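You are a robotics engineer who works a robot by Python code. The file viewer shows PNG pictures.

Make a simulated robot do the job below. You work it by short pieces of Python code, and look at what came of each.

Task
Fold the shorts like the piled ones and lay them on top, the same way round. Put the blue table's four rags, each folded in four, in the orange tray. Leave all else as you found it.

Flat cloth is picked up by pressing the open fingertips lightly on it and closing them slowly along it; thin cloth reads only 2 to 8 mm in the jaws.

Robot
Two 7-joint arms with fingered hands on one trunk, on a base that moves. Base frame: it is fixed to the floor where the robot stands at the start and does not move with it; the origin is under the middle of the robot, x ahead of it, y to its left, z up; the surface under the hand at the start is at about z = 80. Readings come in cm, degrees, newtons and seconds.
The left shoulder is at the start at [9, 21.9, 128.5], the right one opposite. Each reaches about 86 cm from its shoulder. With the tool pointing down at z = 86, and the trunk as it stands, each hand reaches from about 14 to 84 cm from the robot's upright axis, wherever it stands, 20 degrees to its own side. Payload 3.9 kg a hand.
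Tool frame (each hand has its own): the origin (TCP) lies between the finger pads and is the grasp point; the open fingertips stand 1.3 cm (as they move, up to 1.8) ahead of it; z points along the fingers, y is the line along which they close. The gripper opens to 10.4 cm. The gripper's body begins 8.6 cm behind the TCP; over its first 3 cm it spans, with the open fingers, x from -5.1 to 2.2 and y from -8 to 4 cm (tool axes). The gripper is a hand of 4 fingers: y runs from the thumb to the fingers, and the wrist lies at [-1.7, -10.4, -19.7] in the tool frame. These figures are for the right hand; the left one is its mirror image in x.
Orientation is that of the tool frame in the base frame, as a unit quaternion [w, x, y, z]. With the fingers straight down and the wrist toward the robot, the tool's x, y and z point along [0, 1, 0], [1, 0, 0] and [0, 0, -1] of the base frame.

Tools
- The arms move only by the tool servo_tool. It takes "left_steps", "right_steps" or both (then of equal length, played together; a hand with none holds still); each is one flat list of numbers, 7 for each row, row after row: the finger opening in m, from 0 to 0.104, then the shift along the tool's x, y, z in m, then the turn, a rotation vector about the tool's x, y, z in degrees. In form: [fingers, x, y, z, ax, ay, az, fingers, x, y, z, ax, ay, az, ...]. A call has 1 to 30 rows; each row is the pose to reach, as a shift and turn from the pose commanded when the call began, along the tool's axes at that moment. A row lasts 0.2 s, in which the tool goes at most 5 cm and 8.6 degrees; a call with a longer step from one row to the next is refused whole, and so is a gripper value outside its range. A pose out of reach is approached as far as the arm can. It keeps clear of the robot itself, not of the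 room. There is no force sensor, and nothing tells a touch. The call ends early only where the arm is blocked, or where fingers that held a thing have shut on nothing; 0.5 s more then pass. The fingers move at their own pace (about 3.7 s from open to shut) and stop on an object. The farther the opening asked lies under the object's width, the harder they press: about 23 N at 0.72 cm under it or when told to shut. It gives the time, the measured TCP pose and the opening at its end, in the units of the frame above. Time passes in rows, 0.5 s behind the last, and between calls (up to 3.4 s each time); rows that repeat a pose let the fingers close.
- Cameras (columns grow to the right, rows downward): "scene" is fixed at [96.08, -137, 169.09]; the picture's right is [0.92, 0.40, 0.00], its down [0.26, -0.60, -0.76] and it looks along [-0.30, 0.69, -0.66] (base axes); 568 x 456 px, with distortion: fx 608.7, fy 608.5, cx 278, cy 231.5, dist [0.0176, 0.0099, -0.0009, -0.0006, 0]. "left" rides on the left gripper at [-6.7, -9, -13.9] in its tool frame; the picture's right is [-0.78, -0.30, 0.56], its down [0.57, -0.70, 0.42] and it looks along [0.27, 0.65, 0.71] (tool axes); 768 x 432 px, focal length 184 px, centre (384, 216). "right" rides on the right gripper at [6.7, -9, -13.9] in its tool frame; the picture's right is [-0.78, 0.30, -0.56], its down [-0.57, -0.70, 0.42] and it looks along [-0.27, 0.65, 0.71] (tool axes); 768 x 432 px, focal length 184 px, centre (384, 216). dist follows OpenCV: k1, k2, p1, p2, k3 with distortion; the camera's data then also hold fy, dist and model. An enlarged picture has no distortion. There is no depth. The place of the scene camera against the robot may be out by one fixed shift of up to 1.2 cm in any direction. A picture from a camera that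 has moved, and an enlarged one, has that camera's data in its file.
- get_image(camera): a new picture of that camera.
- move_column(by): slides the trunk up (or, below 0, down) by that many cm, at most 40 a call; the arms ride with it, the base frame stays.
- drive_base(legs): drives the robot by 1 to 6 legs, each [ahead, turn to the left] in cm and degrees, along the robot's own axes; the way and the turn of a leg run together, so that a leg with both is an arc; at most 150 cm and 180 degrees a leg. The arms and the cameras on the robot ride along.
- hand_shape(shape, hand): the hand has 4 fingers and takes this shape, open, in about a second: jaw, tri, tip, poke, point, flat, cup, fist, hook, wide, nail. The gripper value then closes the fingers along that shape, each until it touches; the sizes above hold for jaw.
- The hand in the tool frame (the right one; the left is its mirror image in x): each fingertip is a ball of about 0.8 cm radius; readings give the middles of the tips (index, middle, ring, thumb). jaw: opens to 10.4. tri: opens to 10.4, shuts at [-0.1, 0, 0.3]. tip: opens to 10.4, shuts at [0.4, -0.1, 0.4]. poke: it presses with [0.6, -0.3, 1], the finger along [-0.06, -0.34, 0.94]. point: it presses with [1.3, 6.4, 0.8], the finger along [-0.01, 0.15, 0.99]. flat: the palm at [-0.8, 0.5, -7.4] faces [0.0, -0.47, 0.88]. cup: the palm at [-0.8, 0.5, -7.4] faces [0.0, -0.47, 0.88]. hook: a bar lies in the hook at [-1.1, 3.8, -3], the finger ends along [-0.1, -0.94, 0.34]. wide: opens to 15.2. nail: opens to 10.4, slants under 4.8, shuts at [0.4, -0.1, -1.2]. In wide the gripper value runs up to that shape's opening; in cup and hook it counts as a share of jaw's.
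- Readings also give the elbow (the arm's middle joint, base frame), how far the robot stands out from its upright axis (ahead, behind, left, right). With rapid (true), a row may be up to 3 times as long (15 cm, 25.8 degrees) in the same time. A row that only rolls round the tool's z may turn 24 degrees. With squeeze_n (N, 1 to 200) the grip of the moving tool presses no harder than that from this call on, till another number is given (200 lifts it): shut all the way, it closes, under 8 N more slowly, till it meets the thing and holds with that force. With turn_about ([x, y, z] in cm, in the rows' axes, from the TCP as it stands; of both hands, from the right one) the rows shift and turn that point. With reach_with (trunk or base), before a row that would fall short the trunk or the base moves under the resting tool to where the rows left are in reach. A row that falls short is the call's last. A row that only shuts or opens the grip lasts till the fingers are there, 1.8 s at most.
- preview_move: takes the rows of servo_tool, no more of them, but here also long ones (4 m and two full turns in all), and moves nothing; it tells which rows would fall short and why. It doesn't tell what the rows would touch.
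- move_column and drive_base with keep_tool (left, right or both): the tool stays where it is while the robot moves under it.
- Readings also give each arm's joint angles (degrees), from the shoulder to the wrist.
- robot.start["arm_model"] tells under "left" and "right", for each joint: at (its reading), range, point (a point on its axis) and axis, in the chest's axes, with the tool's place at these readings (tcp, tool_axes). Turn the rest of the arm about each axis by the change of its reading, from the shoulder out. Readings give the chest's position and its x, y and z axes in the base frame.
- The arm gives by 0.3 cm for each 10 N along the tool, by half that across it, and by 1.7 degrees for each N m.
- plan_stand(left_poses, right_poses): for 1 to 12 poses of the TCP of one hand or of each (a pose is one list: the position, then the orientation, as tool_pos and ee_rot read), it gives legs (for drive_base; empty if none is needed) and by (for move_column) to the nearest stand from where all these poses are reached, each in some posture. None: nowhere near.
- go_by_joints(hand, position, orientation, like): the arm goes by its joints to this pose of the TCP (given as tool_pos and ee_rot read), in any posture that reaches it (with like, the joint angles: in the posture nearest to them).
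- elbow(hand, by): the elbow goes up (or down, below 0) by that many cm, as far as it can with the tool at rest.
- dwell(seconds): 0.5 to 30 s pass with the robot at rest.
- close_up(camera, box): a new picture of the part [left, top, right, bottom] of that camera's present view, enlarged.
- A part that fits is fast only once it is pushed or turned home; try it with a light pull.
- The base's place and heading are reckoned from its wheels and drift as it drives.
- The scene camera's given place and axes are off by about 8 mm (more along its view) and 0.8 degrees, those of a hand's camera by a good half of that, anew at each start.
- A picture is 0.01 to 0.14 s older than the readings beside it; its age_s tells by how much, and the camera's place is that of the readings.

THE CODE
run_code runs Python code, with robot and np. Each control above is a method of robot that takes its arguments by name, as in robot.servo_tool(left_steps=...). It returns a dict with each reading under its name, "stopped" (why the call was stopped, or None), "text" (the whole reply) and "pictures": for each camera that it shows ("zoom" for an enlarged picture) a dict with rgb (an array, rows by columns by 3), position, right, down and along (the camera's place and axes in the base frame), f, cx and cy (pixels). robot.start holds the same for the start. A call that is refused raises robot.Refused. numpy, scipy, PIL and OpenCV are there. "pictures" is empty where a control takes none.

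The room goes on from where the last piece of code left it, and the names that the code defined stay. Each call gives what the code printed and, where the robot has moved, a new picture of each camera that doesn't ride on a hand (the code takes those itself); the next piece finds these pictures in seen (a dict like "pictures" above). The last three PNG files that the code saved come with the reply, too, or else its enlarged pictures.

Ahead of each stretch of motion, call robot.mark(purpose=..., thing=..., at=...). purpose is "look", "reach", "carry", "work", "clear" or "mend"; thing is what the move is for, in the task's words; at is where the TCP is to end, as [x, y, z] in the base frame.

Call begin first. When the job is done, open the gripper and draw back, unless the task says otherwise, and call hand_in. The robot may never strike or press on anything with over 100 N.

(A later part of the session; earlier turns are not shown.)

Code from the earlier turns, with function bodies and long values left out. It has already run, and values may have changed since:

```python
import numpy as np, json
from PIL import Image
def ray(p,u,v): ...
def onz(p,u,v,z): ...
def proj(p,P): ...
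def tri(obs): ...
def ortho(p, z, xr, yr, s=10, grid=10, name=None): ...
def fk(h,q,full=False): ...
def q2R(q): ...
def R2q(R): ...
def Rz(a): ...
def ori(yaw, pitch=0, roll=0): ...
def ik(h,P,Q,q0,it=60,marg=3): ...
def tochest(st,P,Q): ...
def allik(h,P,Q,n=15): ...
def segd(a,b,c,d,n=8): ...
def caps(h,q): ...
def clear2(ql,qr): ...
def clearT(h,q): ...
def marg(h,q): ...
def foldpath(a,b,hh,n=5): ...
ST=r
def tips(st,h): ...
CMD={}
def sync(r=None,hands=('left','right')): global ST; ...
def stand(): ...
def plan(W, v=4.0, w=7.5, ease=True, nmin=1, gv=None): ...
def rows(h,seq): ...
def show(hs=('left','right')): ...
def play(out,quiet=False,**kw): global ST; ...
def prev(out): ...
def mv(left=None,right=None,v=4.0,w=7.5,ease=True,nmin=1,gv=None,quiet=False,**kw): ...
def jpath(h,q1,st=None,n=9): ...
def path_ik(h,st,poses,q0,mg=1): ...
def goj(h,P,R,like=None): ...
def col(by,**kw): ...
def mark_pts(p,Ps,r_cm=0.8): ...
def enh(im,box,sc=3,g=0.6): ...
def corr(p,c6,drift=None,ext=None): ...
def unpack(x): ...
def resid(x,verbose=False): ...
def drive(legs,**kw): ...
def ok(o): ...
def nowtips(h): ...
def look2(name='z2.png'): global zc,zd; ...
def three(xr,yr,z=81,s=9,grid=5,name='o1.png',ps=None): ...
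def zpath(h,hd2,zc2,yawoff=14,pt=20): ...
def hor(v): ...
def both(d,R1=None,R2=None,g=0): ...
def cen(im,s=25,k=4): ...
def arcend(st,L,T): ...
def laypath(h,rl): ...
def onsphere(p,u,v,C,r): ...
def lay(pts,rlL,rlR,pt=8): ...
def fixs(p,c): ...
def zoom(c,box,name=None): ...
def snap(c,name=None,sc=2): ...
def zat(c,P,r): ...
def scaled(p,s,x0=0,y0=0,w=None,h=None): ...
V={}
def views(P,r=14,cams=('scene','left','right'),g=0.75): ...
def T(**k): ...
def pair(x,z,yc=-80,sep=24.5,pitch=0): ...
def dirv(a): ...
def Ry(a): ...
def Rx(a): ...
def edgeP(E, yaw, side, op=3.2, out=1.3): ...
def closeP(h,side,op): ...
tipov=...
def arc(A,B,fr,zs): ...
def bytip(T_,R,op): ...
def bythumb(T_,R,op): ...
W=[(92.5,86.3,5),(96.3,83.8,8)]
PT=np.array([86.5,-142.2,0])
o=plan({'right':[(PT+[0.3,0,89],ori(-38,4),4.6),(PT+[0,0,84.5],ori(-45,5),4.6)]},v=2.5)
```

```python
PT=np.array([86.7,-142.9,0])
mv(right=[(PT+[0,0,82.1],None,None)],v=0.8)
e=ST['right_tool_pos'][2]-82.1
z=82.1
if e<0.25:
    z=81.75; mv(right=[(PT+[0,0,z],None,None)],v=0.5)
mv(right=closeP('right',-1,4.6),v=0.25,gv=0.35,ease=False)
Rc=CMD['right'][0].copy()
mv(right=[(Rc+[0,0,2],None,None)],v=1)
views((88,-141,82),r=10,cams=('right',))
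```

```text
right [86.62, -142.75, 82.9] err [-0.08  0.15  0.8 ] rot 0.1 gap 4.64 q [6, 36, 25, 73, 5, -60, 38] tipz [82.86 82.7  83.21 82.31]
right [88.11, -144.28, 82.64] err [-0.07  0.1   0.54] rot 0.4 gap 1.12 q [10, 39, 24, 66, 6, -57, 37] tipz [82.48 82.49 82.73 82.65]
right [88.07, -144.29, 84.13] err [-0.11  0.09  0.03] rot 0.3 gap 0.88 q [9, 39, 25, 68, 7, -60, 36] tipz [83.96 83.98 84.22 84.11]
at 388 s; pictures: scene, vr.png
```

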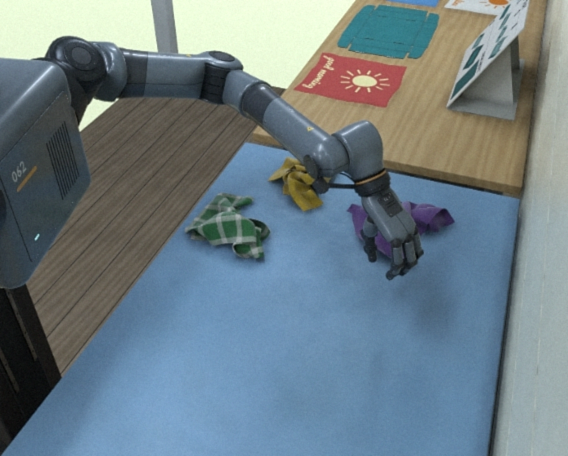

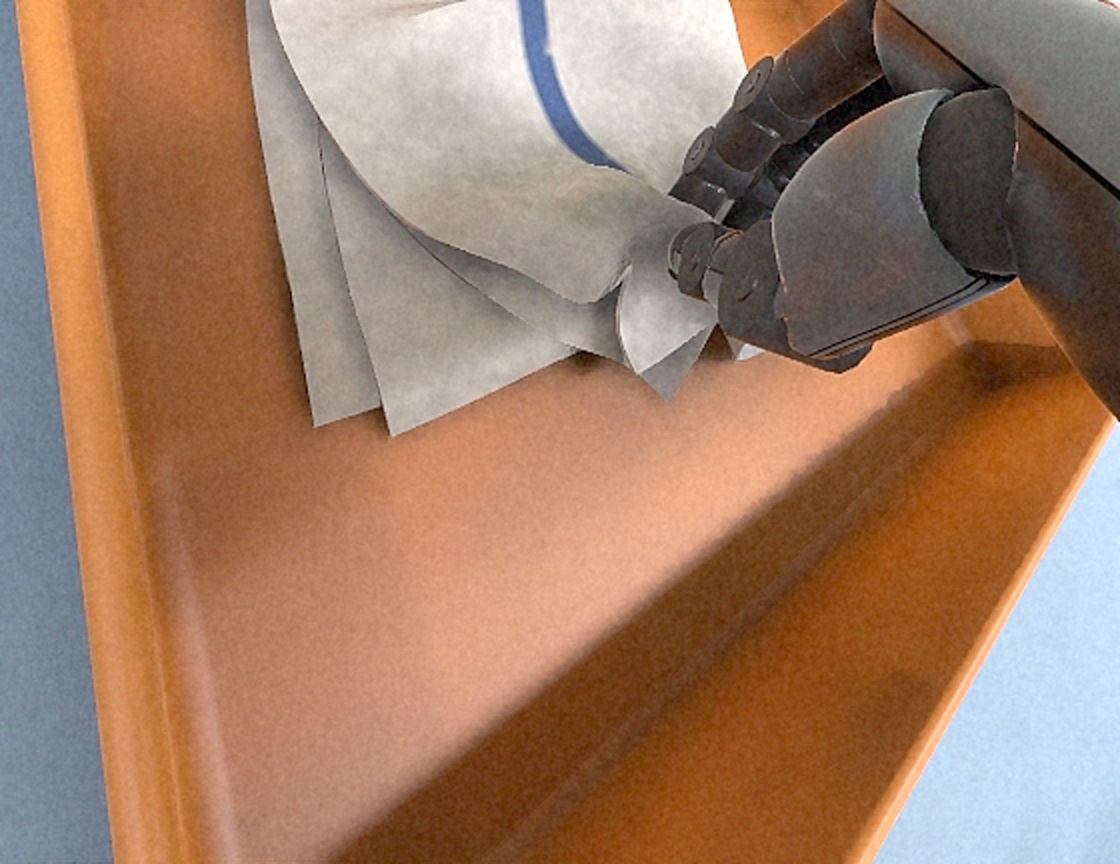

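```python
D=np.array([2.0,3.3,0])
mv(right=[(Rc+D*0.6+[0,0,2.8],ori(-52,5),None),(Rc+D+[0,0,1.3],ori(-57,5),None)],v=1)
P=CMD['right'][0].copy()
mv(right=[(P-2.0*dirv(-57)+[0,0,0.1],None,4.6),(P-2.0*dirv(-57)+[0,0,6],ori(-52,3),4.6)],v=[0.5,2],gv=0.6)
views((92,-142,82),r=12,cams=('right',))
R6=snap('right');Image.fromarray(ortho(R6,81.6,(76,106),(-162,-128),s=22,grid=5)).save('o1.png')
```

```text
right [90.09, -141.08, 83.47] err [-0.09  0.    0.07] rot 0.1 gap 0.6 q [16, 36, 21, 64, -6, -65, 53] tipz [83.16 83.23 83.56 83.43]
right [89.0, -139.41, 89.52] err [-0.1  -0.    0.12] rot 0.3 gap 4.32 q [14, 36, 24, 77, 0, -76, 44] tipz [89.27 89.32 89.68 89.05]
at 394 s; pictures: scene, vr.png, o1.png
```

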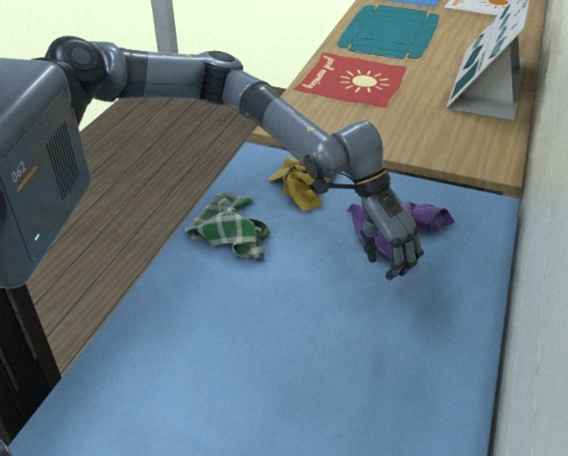

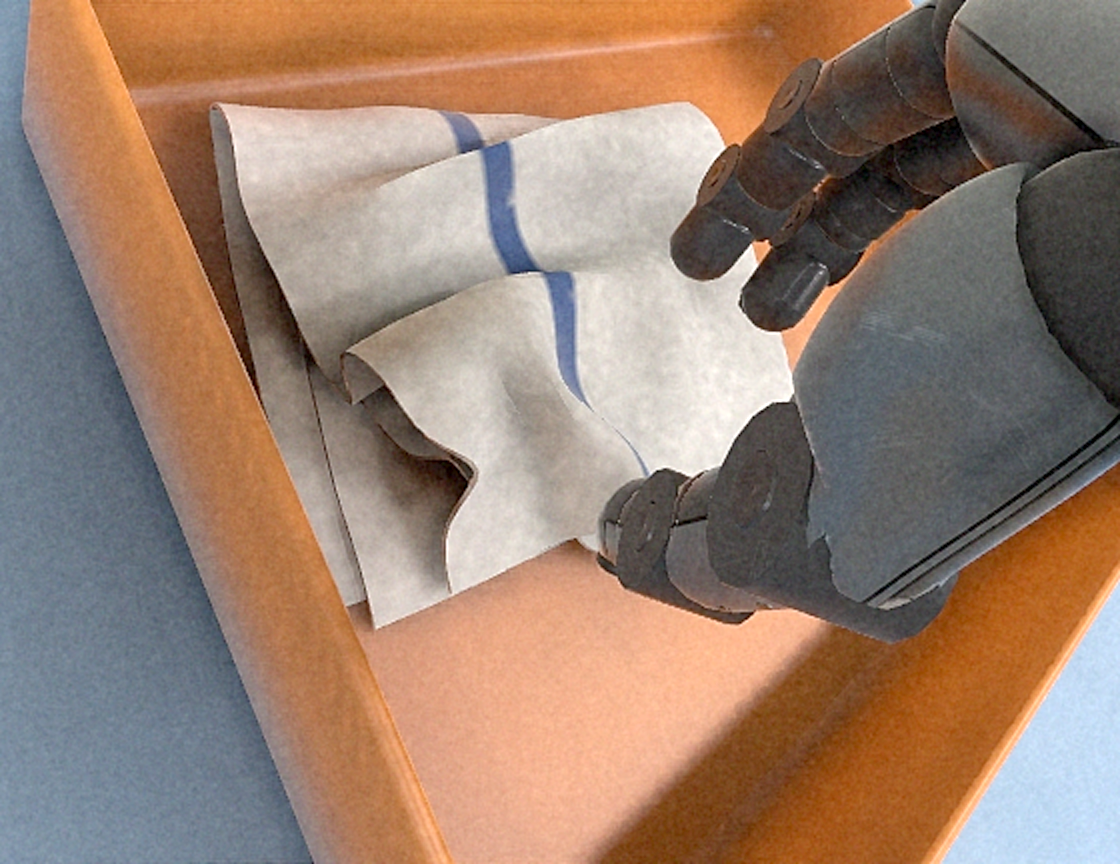

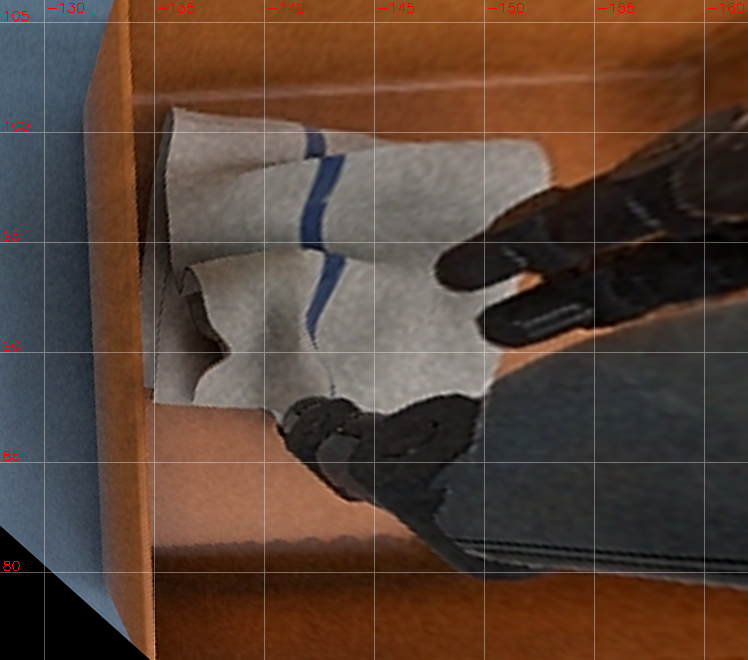

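```python
robot.mark(purpose='clear',thing='white rag',at=[80,-131,98])
o=plan({'right':[((87,-138,94.5),ori(-45,2),4),((80,-130,98),ori(-28,0),3.5)]},v=3)
if ok(o):
    play(o)
    views((93,-143,82),r=11,cams=('right',))
    R6=snap('right');Image.fromarray(ortho(R6,81.8,(76,106),(-162,-128),s=22,grid=5)).save('o1.png')
```

```text
right [79.86, -130.02, 98.07] err [-0.14 -0.02  0.07] rot 0.4 gap 3.52 q [2, 32, 31, 115, 15, -96, 24] tipz [97.66 97.72 98.11 97.74]
at 396 s; pictures: scene, vr.png, o1.png
```

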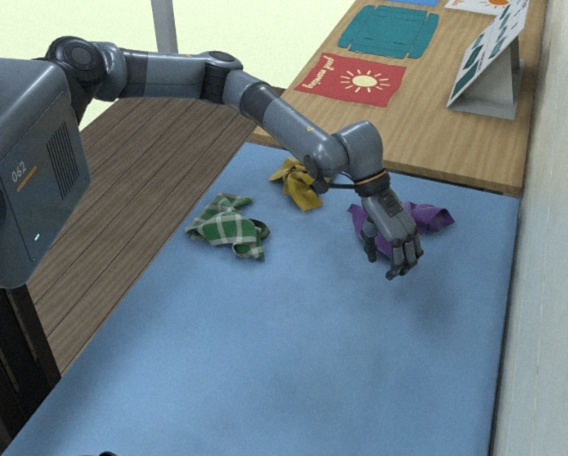

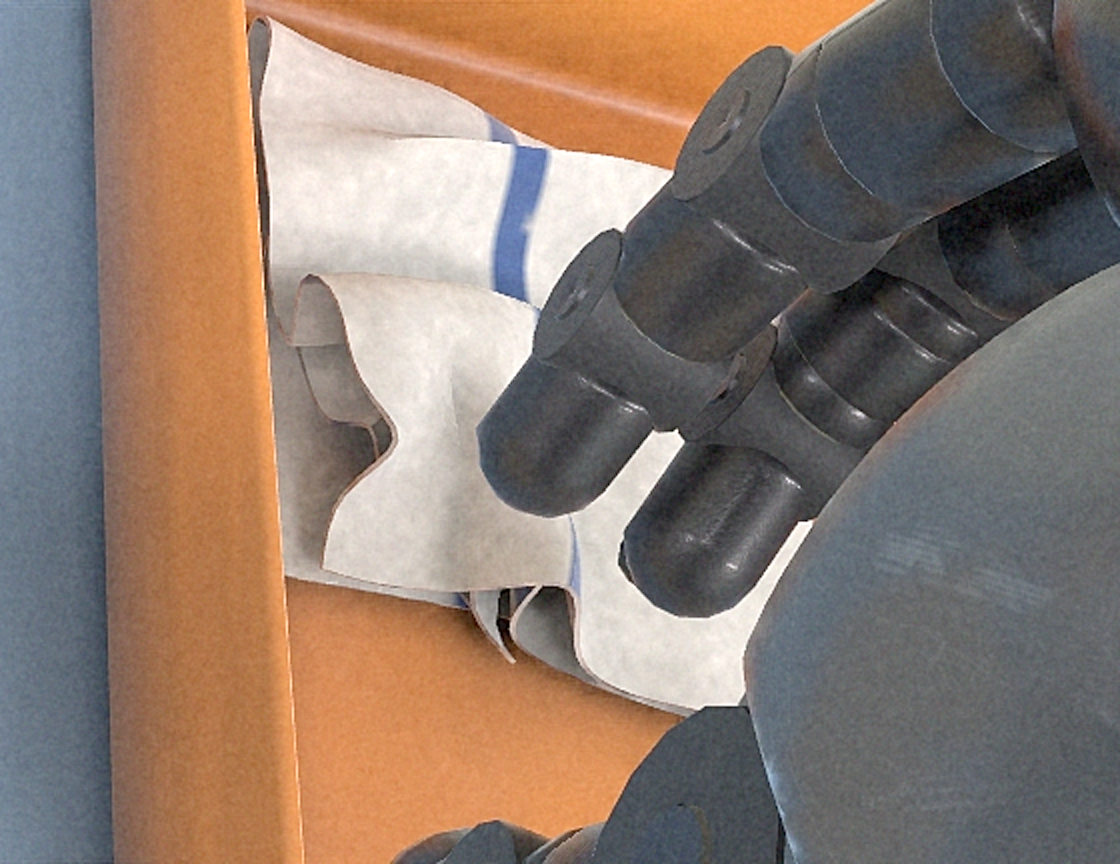

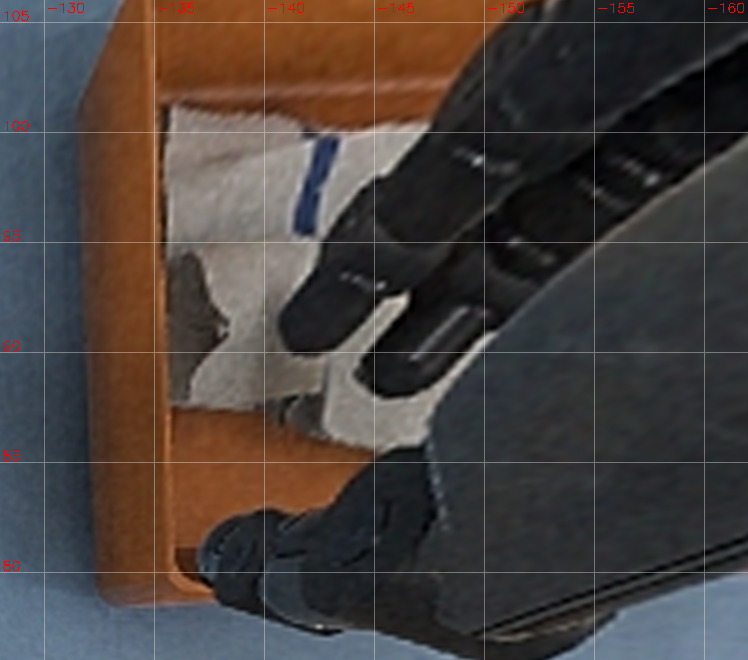

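```python
PT=np.array([89.0,-142.3,0])
o=plan({'right':[((86,-139,94),ori(-65,0),4.2),(PT+[0,0,88],ori(-88,0),4.2),(PT+[0,0,85.8],None,4.2)]},v=[3,2.5,1.5])
if ok(o):
    robot.mark(purpose='mend',thing='white rag: take it up to refold',at=list(PT+[0,0,83.5]))
    play(o)
    views((89,-141,82.5),r=9,cams=('right',))
    R6=snap('right');Image.fromarray(tipov('right',R6,PT,82.5,r=10)).save('o1.png')
```

```text
right [88.86, -142.33, 85.92] err [-0.14 -0.03  0.12] rot 0.3 gap 4.04 q [29, 39, 20, 49, -13, -83, 76] tipz [85.59 85.53 85.95 85.64]
at 399 s; pictures: scene, vr.png, o1.png
```

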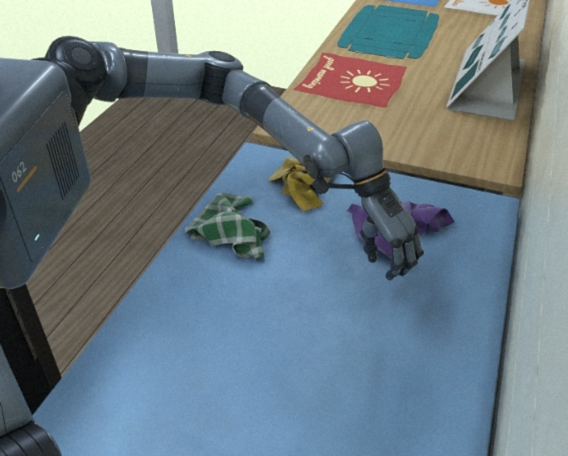

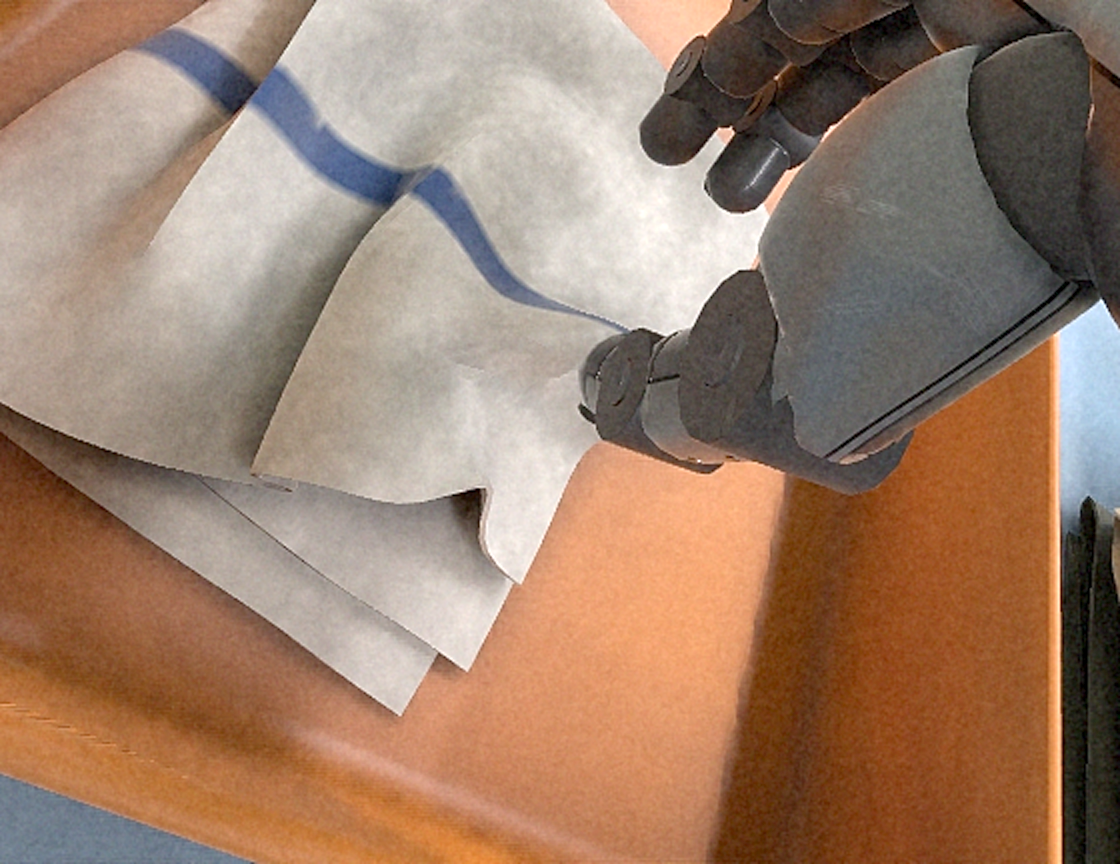

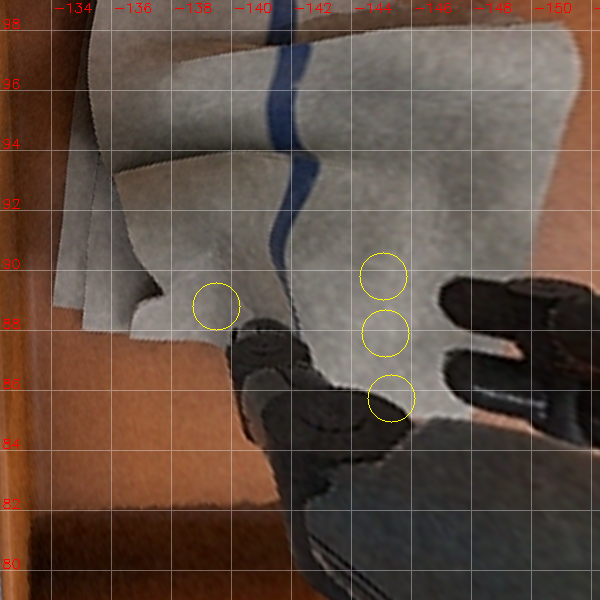

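```python
PT=np.array([88.7,-141.9,83.35])
mv(right=[(PT,None,None)],v=1)
mv(right=[(None,None,0),(None,None,0)],gv=0.5,ease=False)
mv(right=[(PT+[2.5,0,7],ori(-80,3),None)],v=2)
views((93,-142,85),r=12,cams=('right',))
```

```text
right [88.57, -141.9, 83.41] err [-0.13  0.    0.06] rot 0.2 gap 4.04 q [28, 38, 19, 48, -13, -80, 78] tipz [83.08 83.01 83.43 83.14]
right [88.6, -141.91, 83.46] err [-0.1  -0.01  0.11] rot 0.3 gap 1.12 q [28, 38, 19, 48, -13, -80, 78] tipz [83.1  83.18 83.4  83.46]
right [91.05, -141.98, 90.49] err [-0.15 -0.08  0.14] rot 0.2 gap 1.12 q [29, 40, 19, 54, -12, -82, 69] tipz [90.2  90.28 90.54 90.46]
at 404 s; pictures: scene, vr.png
```

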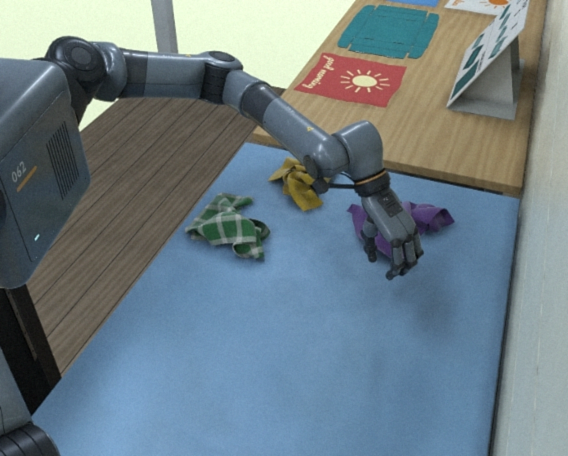

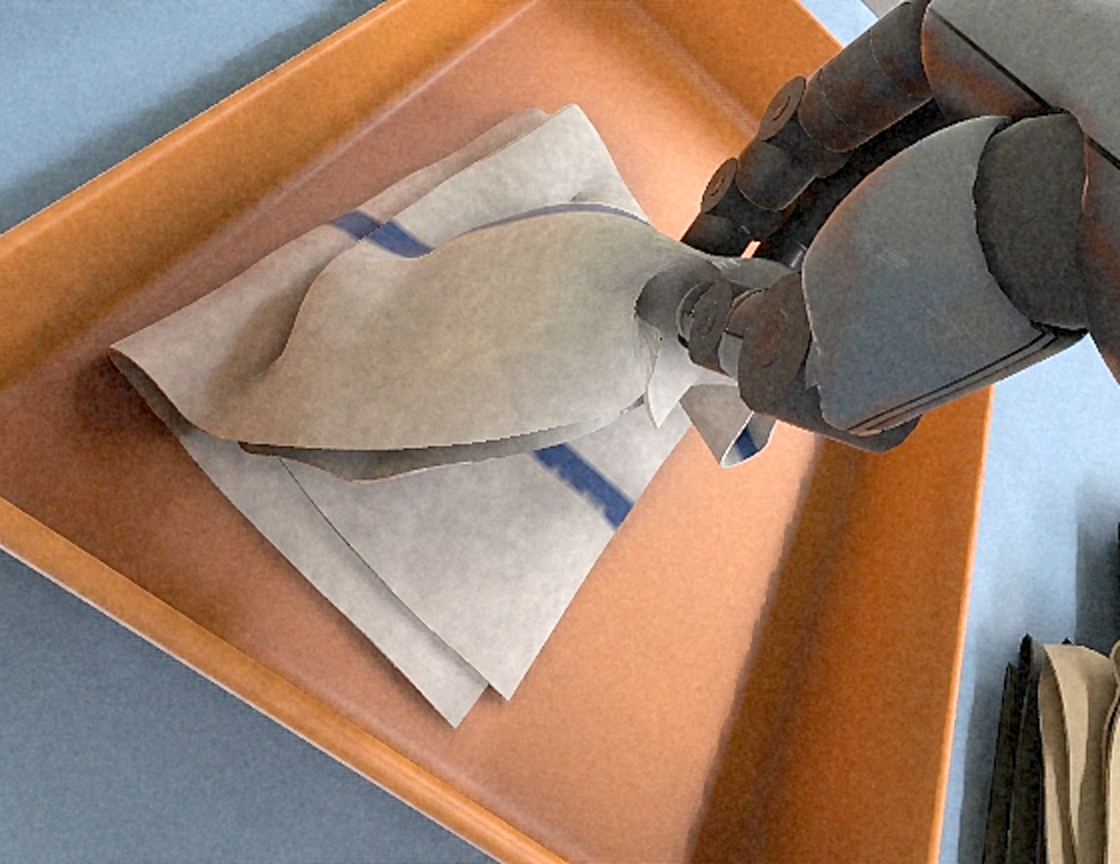

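```python
robot.mark(purpose='mend',thing='white rag: lay the strip flat again',at=[68,-113,84])
o=plan({'right':[((92,-141,103),ori(-75,8,8),None),((92,-136,114),ori(-75,8,12),None),((94,-120,114),ori(-78,4,16),None),((95,-113,110.5),ori(-80,2,18),None)]},v=3)
if ok(o):
    play(o)
    views((95,-113,96),r=17,cams=('right',))
    z=zat('left',(95,-113,92),16); Image.fromarray(z['rgb']).save('vl.png')
```

```text
right [94.88, -112.92, 110.6] err [-0.12  0.08  0.1 ] rot 0.3 gap 1.08 q [45, 25, 5, 84, -22, -114, 83] tipz [110.54 110.06 109.69 110.61]
at 410 s; pictures: scene, vr.png, vl.png
```

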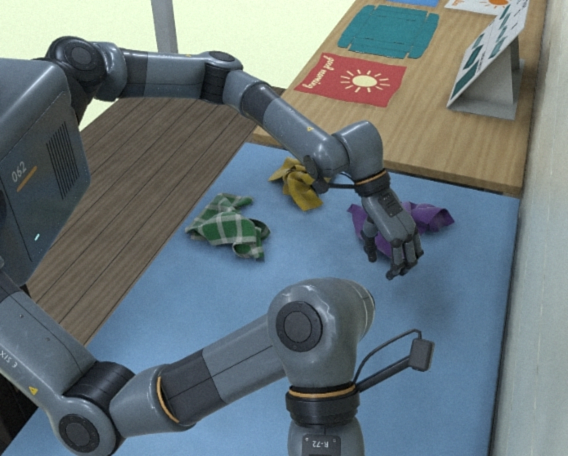

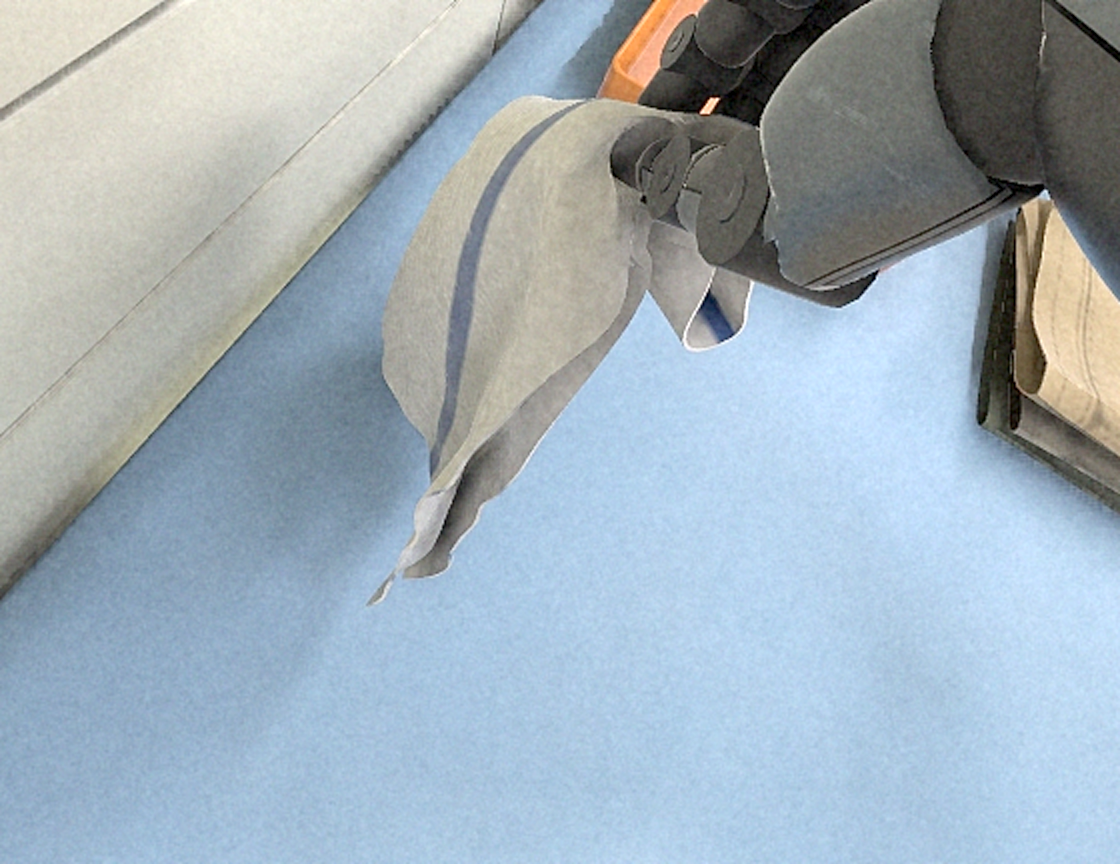

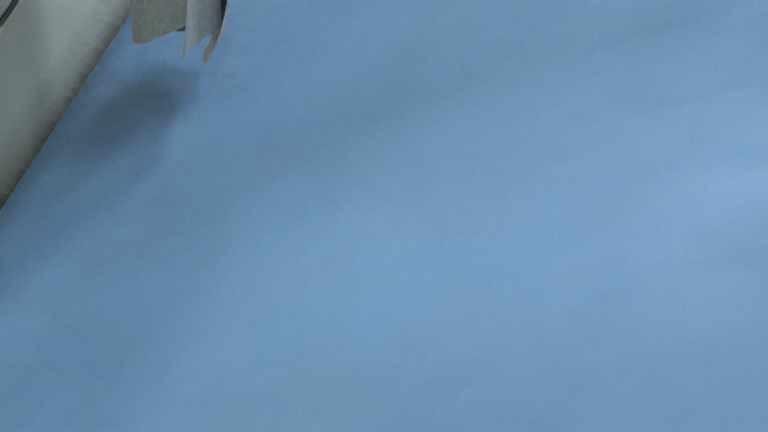

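```python
o=plan({'right':[((91,-113,107.5),ori(-82,2,18),None),((84,-113,104.3),ori(-84,4,18),None),((74,-113,96),ori(-86,4,15),None),((67,-113,88.3),ori(-86,4,12),None),((63.5,-113,84.5),ori(-86,2,10),None)]},v=2.5)
if ok(o):
    play(o)
    R6=snap('right','r.png');L6=snap('left')
    three((55,100),(-128,-98),z=80.6,s=14,ps=[L6,R6])
```

```text
right [63.38, -112.94, 84.59] err [-0.12  0.06  0.09] rot 0.2 gap 1.04 q [-25, 2, -10, 130, -42, -103, 97] tipz [84.41 84.2  84.1  84.59]
at 417 s; pictures: scene, r.png, o1.png
```

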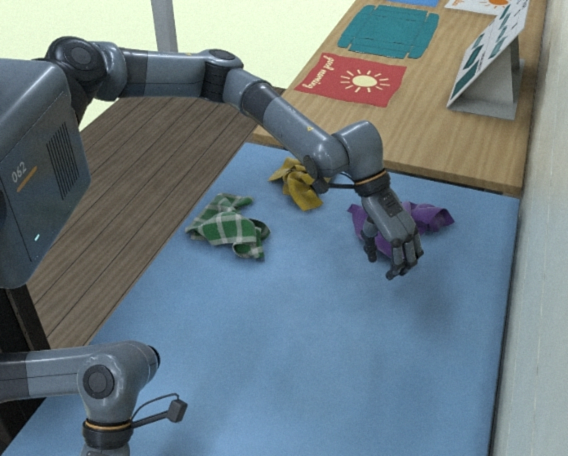

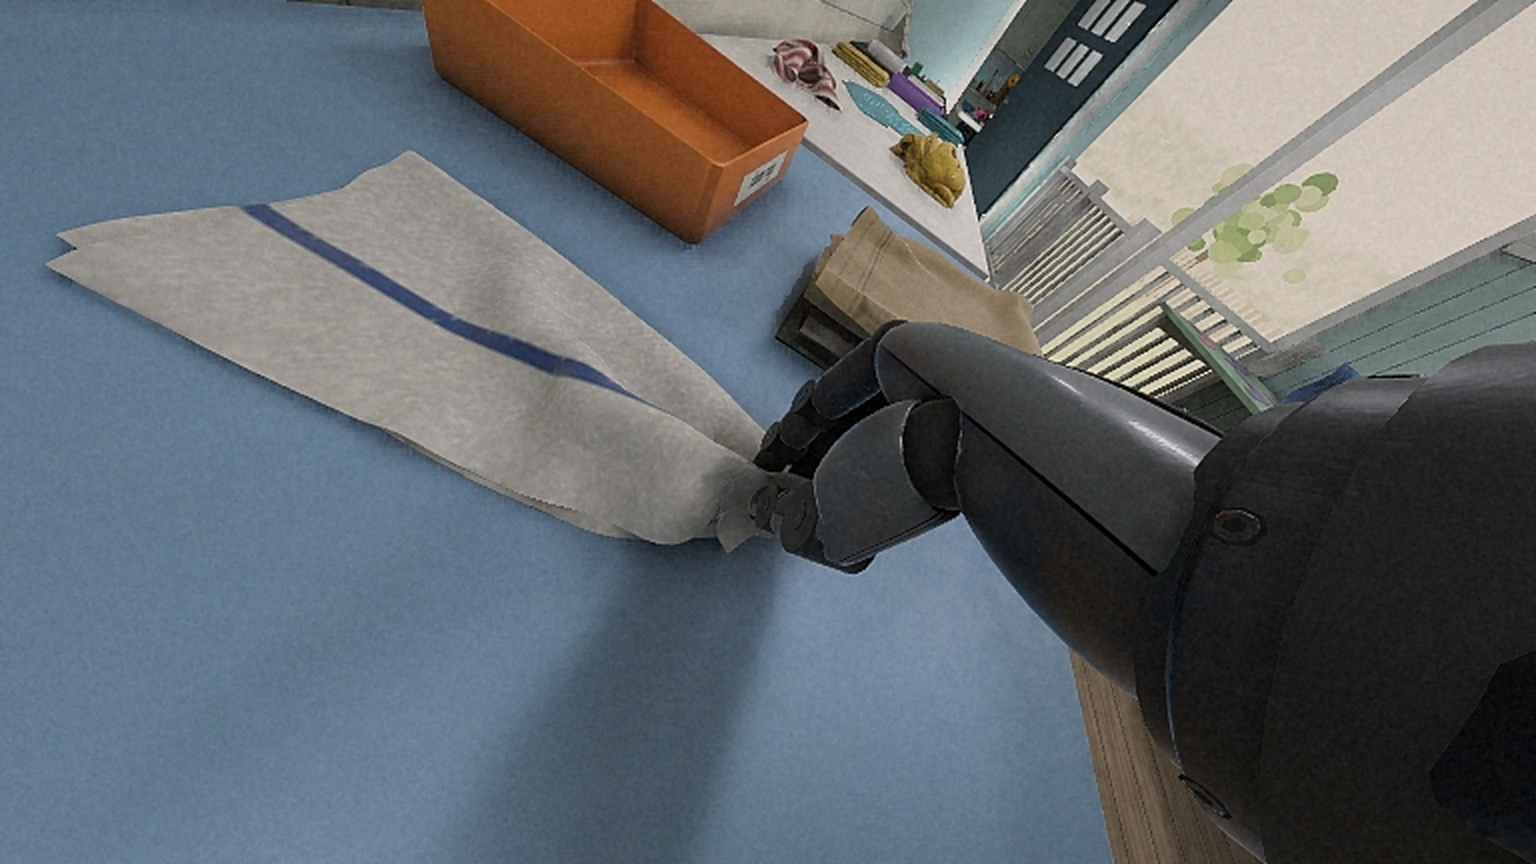

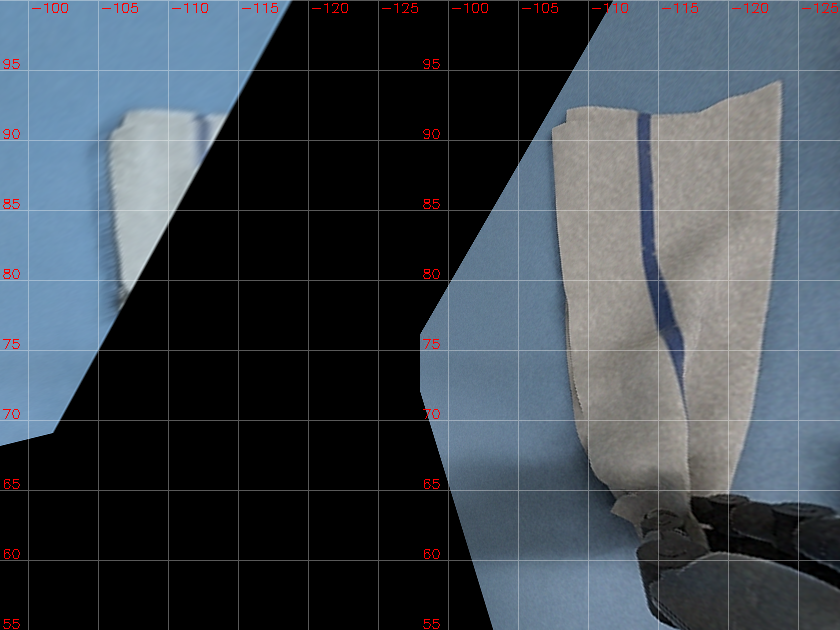

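```python
robot.mark(purpose='reach',thing='white rag: end of the strip',at=[87,-114.7,81.3])
o=plan({'right':[((63.2,-113,83),ori(-86,0,6),3),((63.2,-112.7,82.8),None,6.5),((65,-113,88),ori(-75,2,6),6.5),((73,-114,91),ori(-35,0,0),6)]},v=[1,1,2.5,3],gv=0.7)
if ok(o):
    play(o)
    R6=snap('right','r.png');L6=snap('left')
    three((55,100),(-128,-98),z=80.6,s=14,ps=[L6,R6])
```

```text
right [72.9, -114.01, 91.09] err [-0.1  -0.01  0.09] rot 0.1 gap 6.12 q [-12, 20, 3, 133, -8, -98, 49] tipz [90.74 90.75 91.07 90.8 ]
at 423 s; pictures: scene, r.png, o1.png
```

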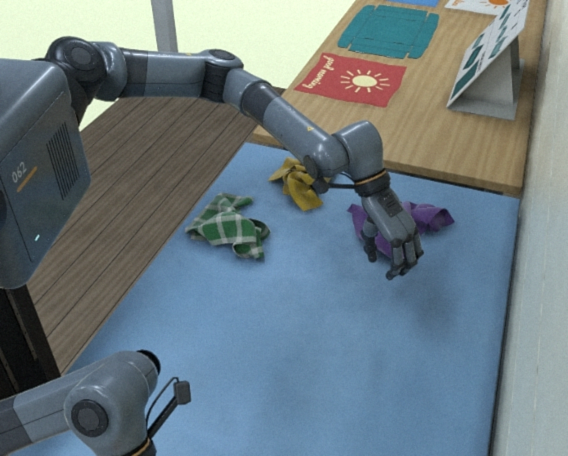

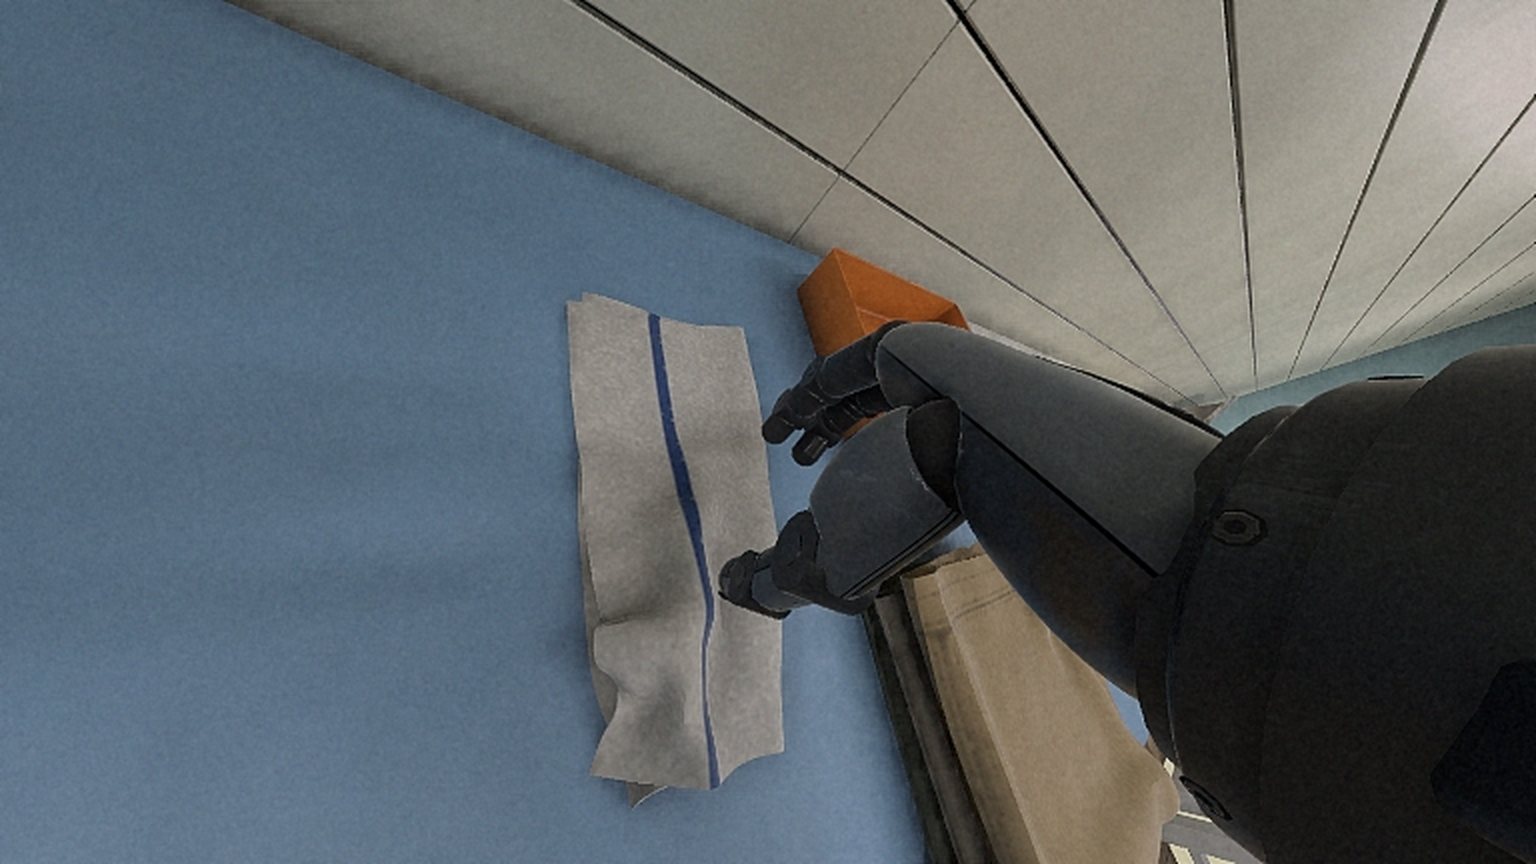

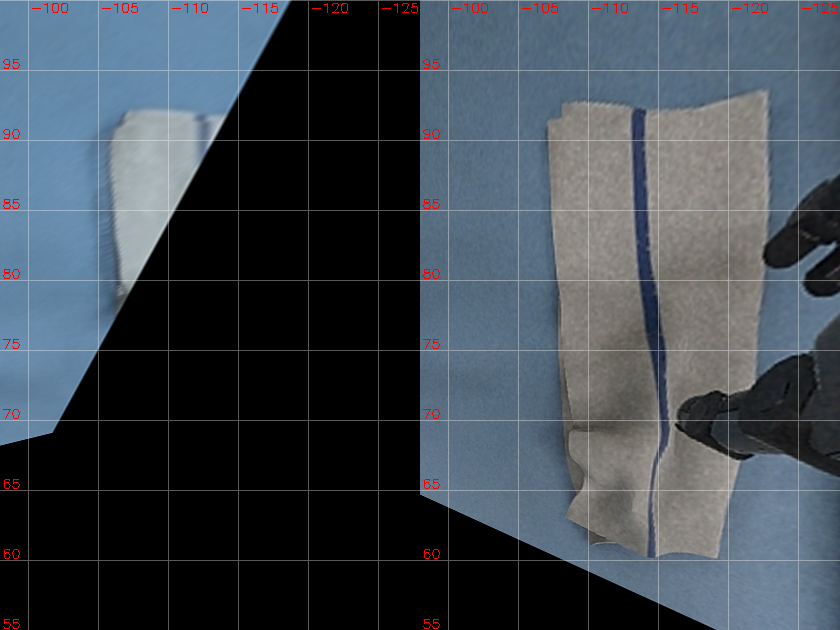

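```python
PE=np.array([88.0,-114.4,0])
o=plan({'right':[(PE+[-3,0,87],ori(-8,0),4.8),(PE+[0,0,83.5],ori(0,0),4.7),(PE+[0,0,81.25],None,4.7)]},v=[3.5,2,0.8])
if ok(o):
    play(o)
    mv(right=[(None,None,0),(None,None,0)],gv=0.35,ease=False)
    robot.mark(purpose='carry',thing='white rag to the orange tray',at=[99,-142,111])
    mv(right=[(PE+[0,0,86.5],None,None)],v=1.5)
    views((87,-114,84),r=11,cams=('right',))
    z=zat('left',(88,-112,84),10); Image.fromarray(z['rgb']).save('vl.png')
```

```text
right [88.0, -114.44, 81.87] err [ 0.   -0.04  0.62] rot 0.7 gap 4.72 q [2, 31, 4, 98, 20, -66, 18] tipz [81.49 81.65 81.75 81.58]
right [87.97, -114.43, 81.83] err [-0.03 -0.03  0.58] rot 0.4 gap 1.16 q [2, 31, 4, 98, 20, -66, 18] tipz [81.52 81.54 81.78 81.94]
right [87.92, -114.39, 86.58] err [-0.08  0.01  0.08] rot 0.2 gap 0.96 q [4, 33, 6, 104, 22, -73, 19] tipz [86.26 86.28 86.55 86.58]
at 431 s; pictures: scene, vr.png, vl.png
```

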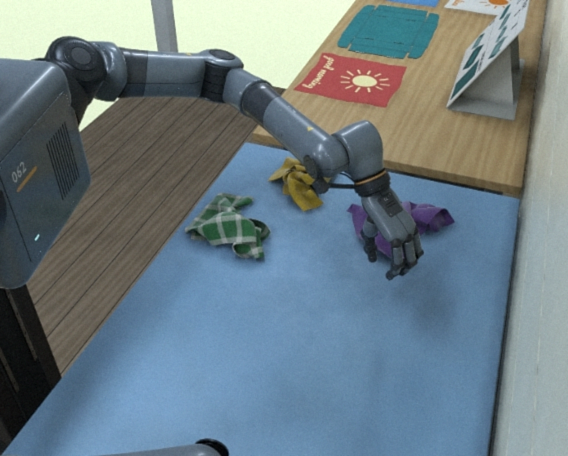

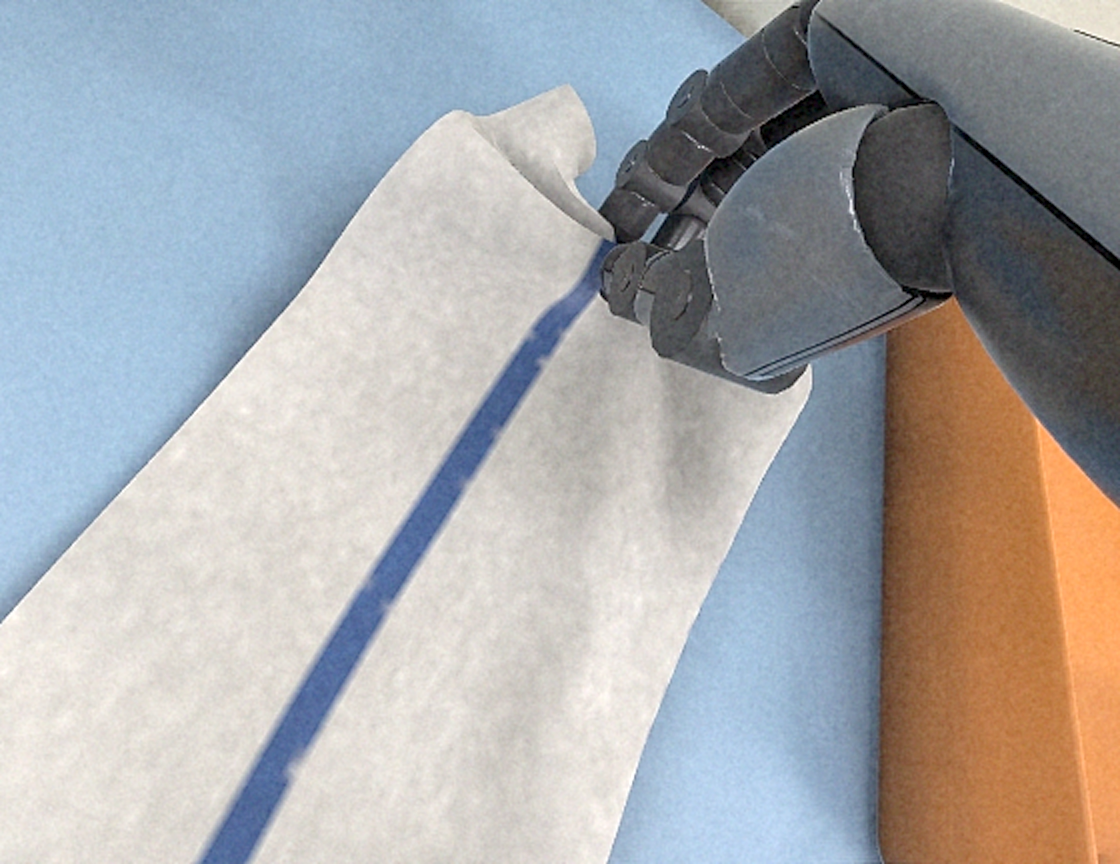

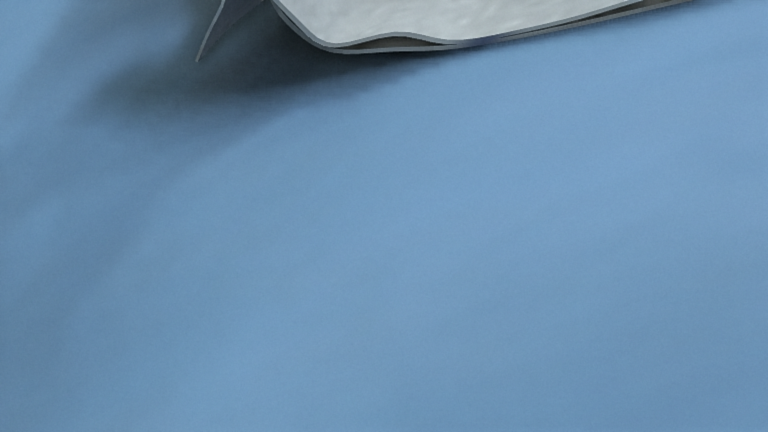

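```python
o=plan({'right':[((86,-114.4,98),ori(0,4),None),((87,-117,111),ori(0,10),None),((92,-131,115),ori(2,18),None),((97,-143,114),ori(2,24),None)]},v=3.2)
if ok(o):
    play(o)
    views((97,-143,96),r=17,cams=('right',))
```

```text
right [96.9, -142.91, 114.08] err [-0.1   0.09  0.08] rot 0.3 gap 0.32 q [30, 62, 34, 63, 52, -69, -23] tipz [114.22 114.13 114.36 114.  ]
at 436 s; pictures: scene, vr.png
```

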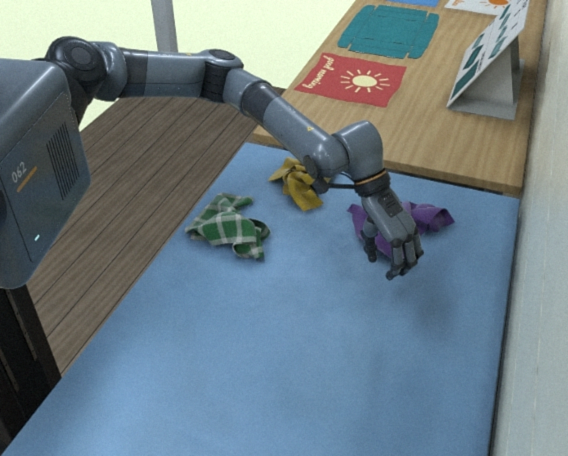

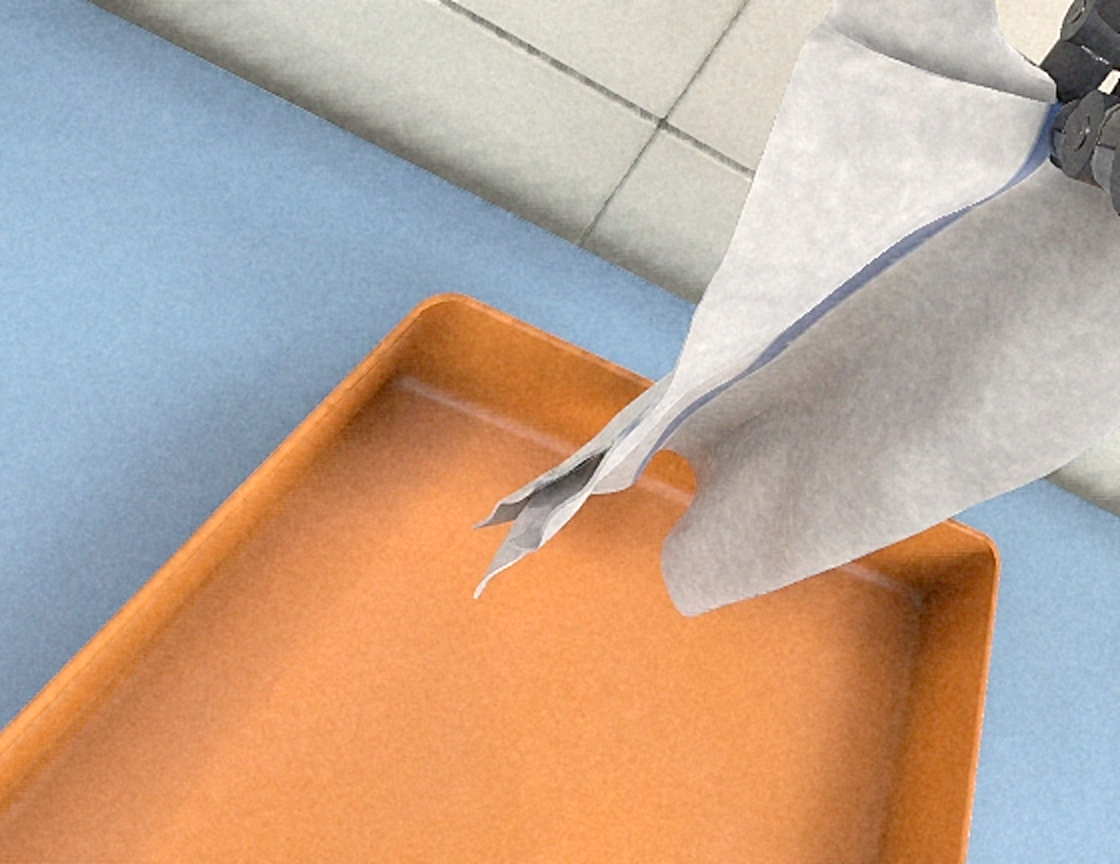

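```python
C=np.array(ST['right_tool_pos'])
for u,v,r in [(476,597,26),(476,527,26),(690,615,26),(665,450,25),(636,482,25)]: print(onsphere(V['r'],u,v,C,r).round(1))
for u,v in [(400,378),(925,600)]: print(onz(V['r'],u,v,81.1).round(1))
```

```text
[  94.3 -139.1   88.5]
[  95.9 -137.8   88.6]
[  96.2 -145.8   88.3]
[ 100.  -141.9   89.3]
[  98.7 -141.6   89.2]
[ 102.  -131.8   81.1]
[ 103.2 -158.9   81.1]
at 436 s; pictures: none, as the robot has not moved
```

```python
robot.mark(purpose='work',thing='white rag: lay the first half in the tray',at=[77,-143.5,91])
W=[(98.7,110,24),(98.3,107.2,24),(94,105,22),(88,100.5,18),(81,94.5,12),(77,91.5,8)]
o=plan({'right':[((x,-143.7,z),ori(2,p),None) for x,z,p in W]},v=[2.5,1.5,2,2.3,2.3,2])
if ok(o):
    play(o)
    views((90,-143,85),r=14,cams=('right',))
    R6=snap('right');Image.fromarray(ortho(R6,81.6,(76,106),(-162,-128),s=22,grid=5)).save('o1.png')
```

```text
right [76.87, -143.63, 91.62] err [-0.13  0.07  0.12] rot 0.3 gap 0.32 q [-9, 37, 51, 95, 53, -75, -26] tipz [91.43 91.49 91.76 91.64]
at 440 s; pictures: scene, vr.png, o1.png
```

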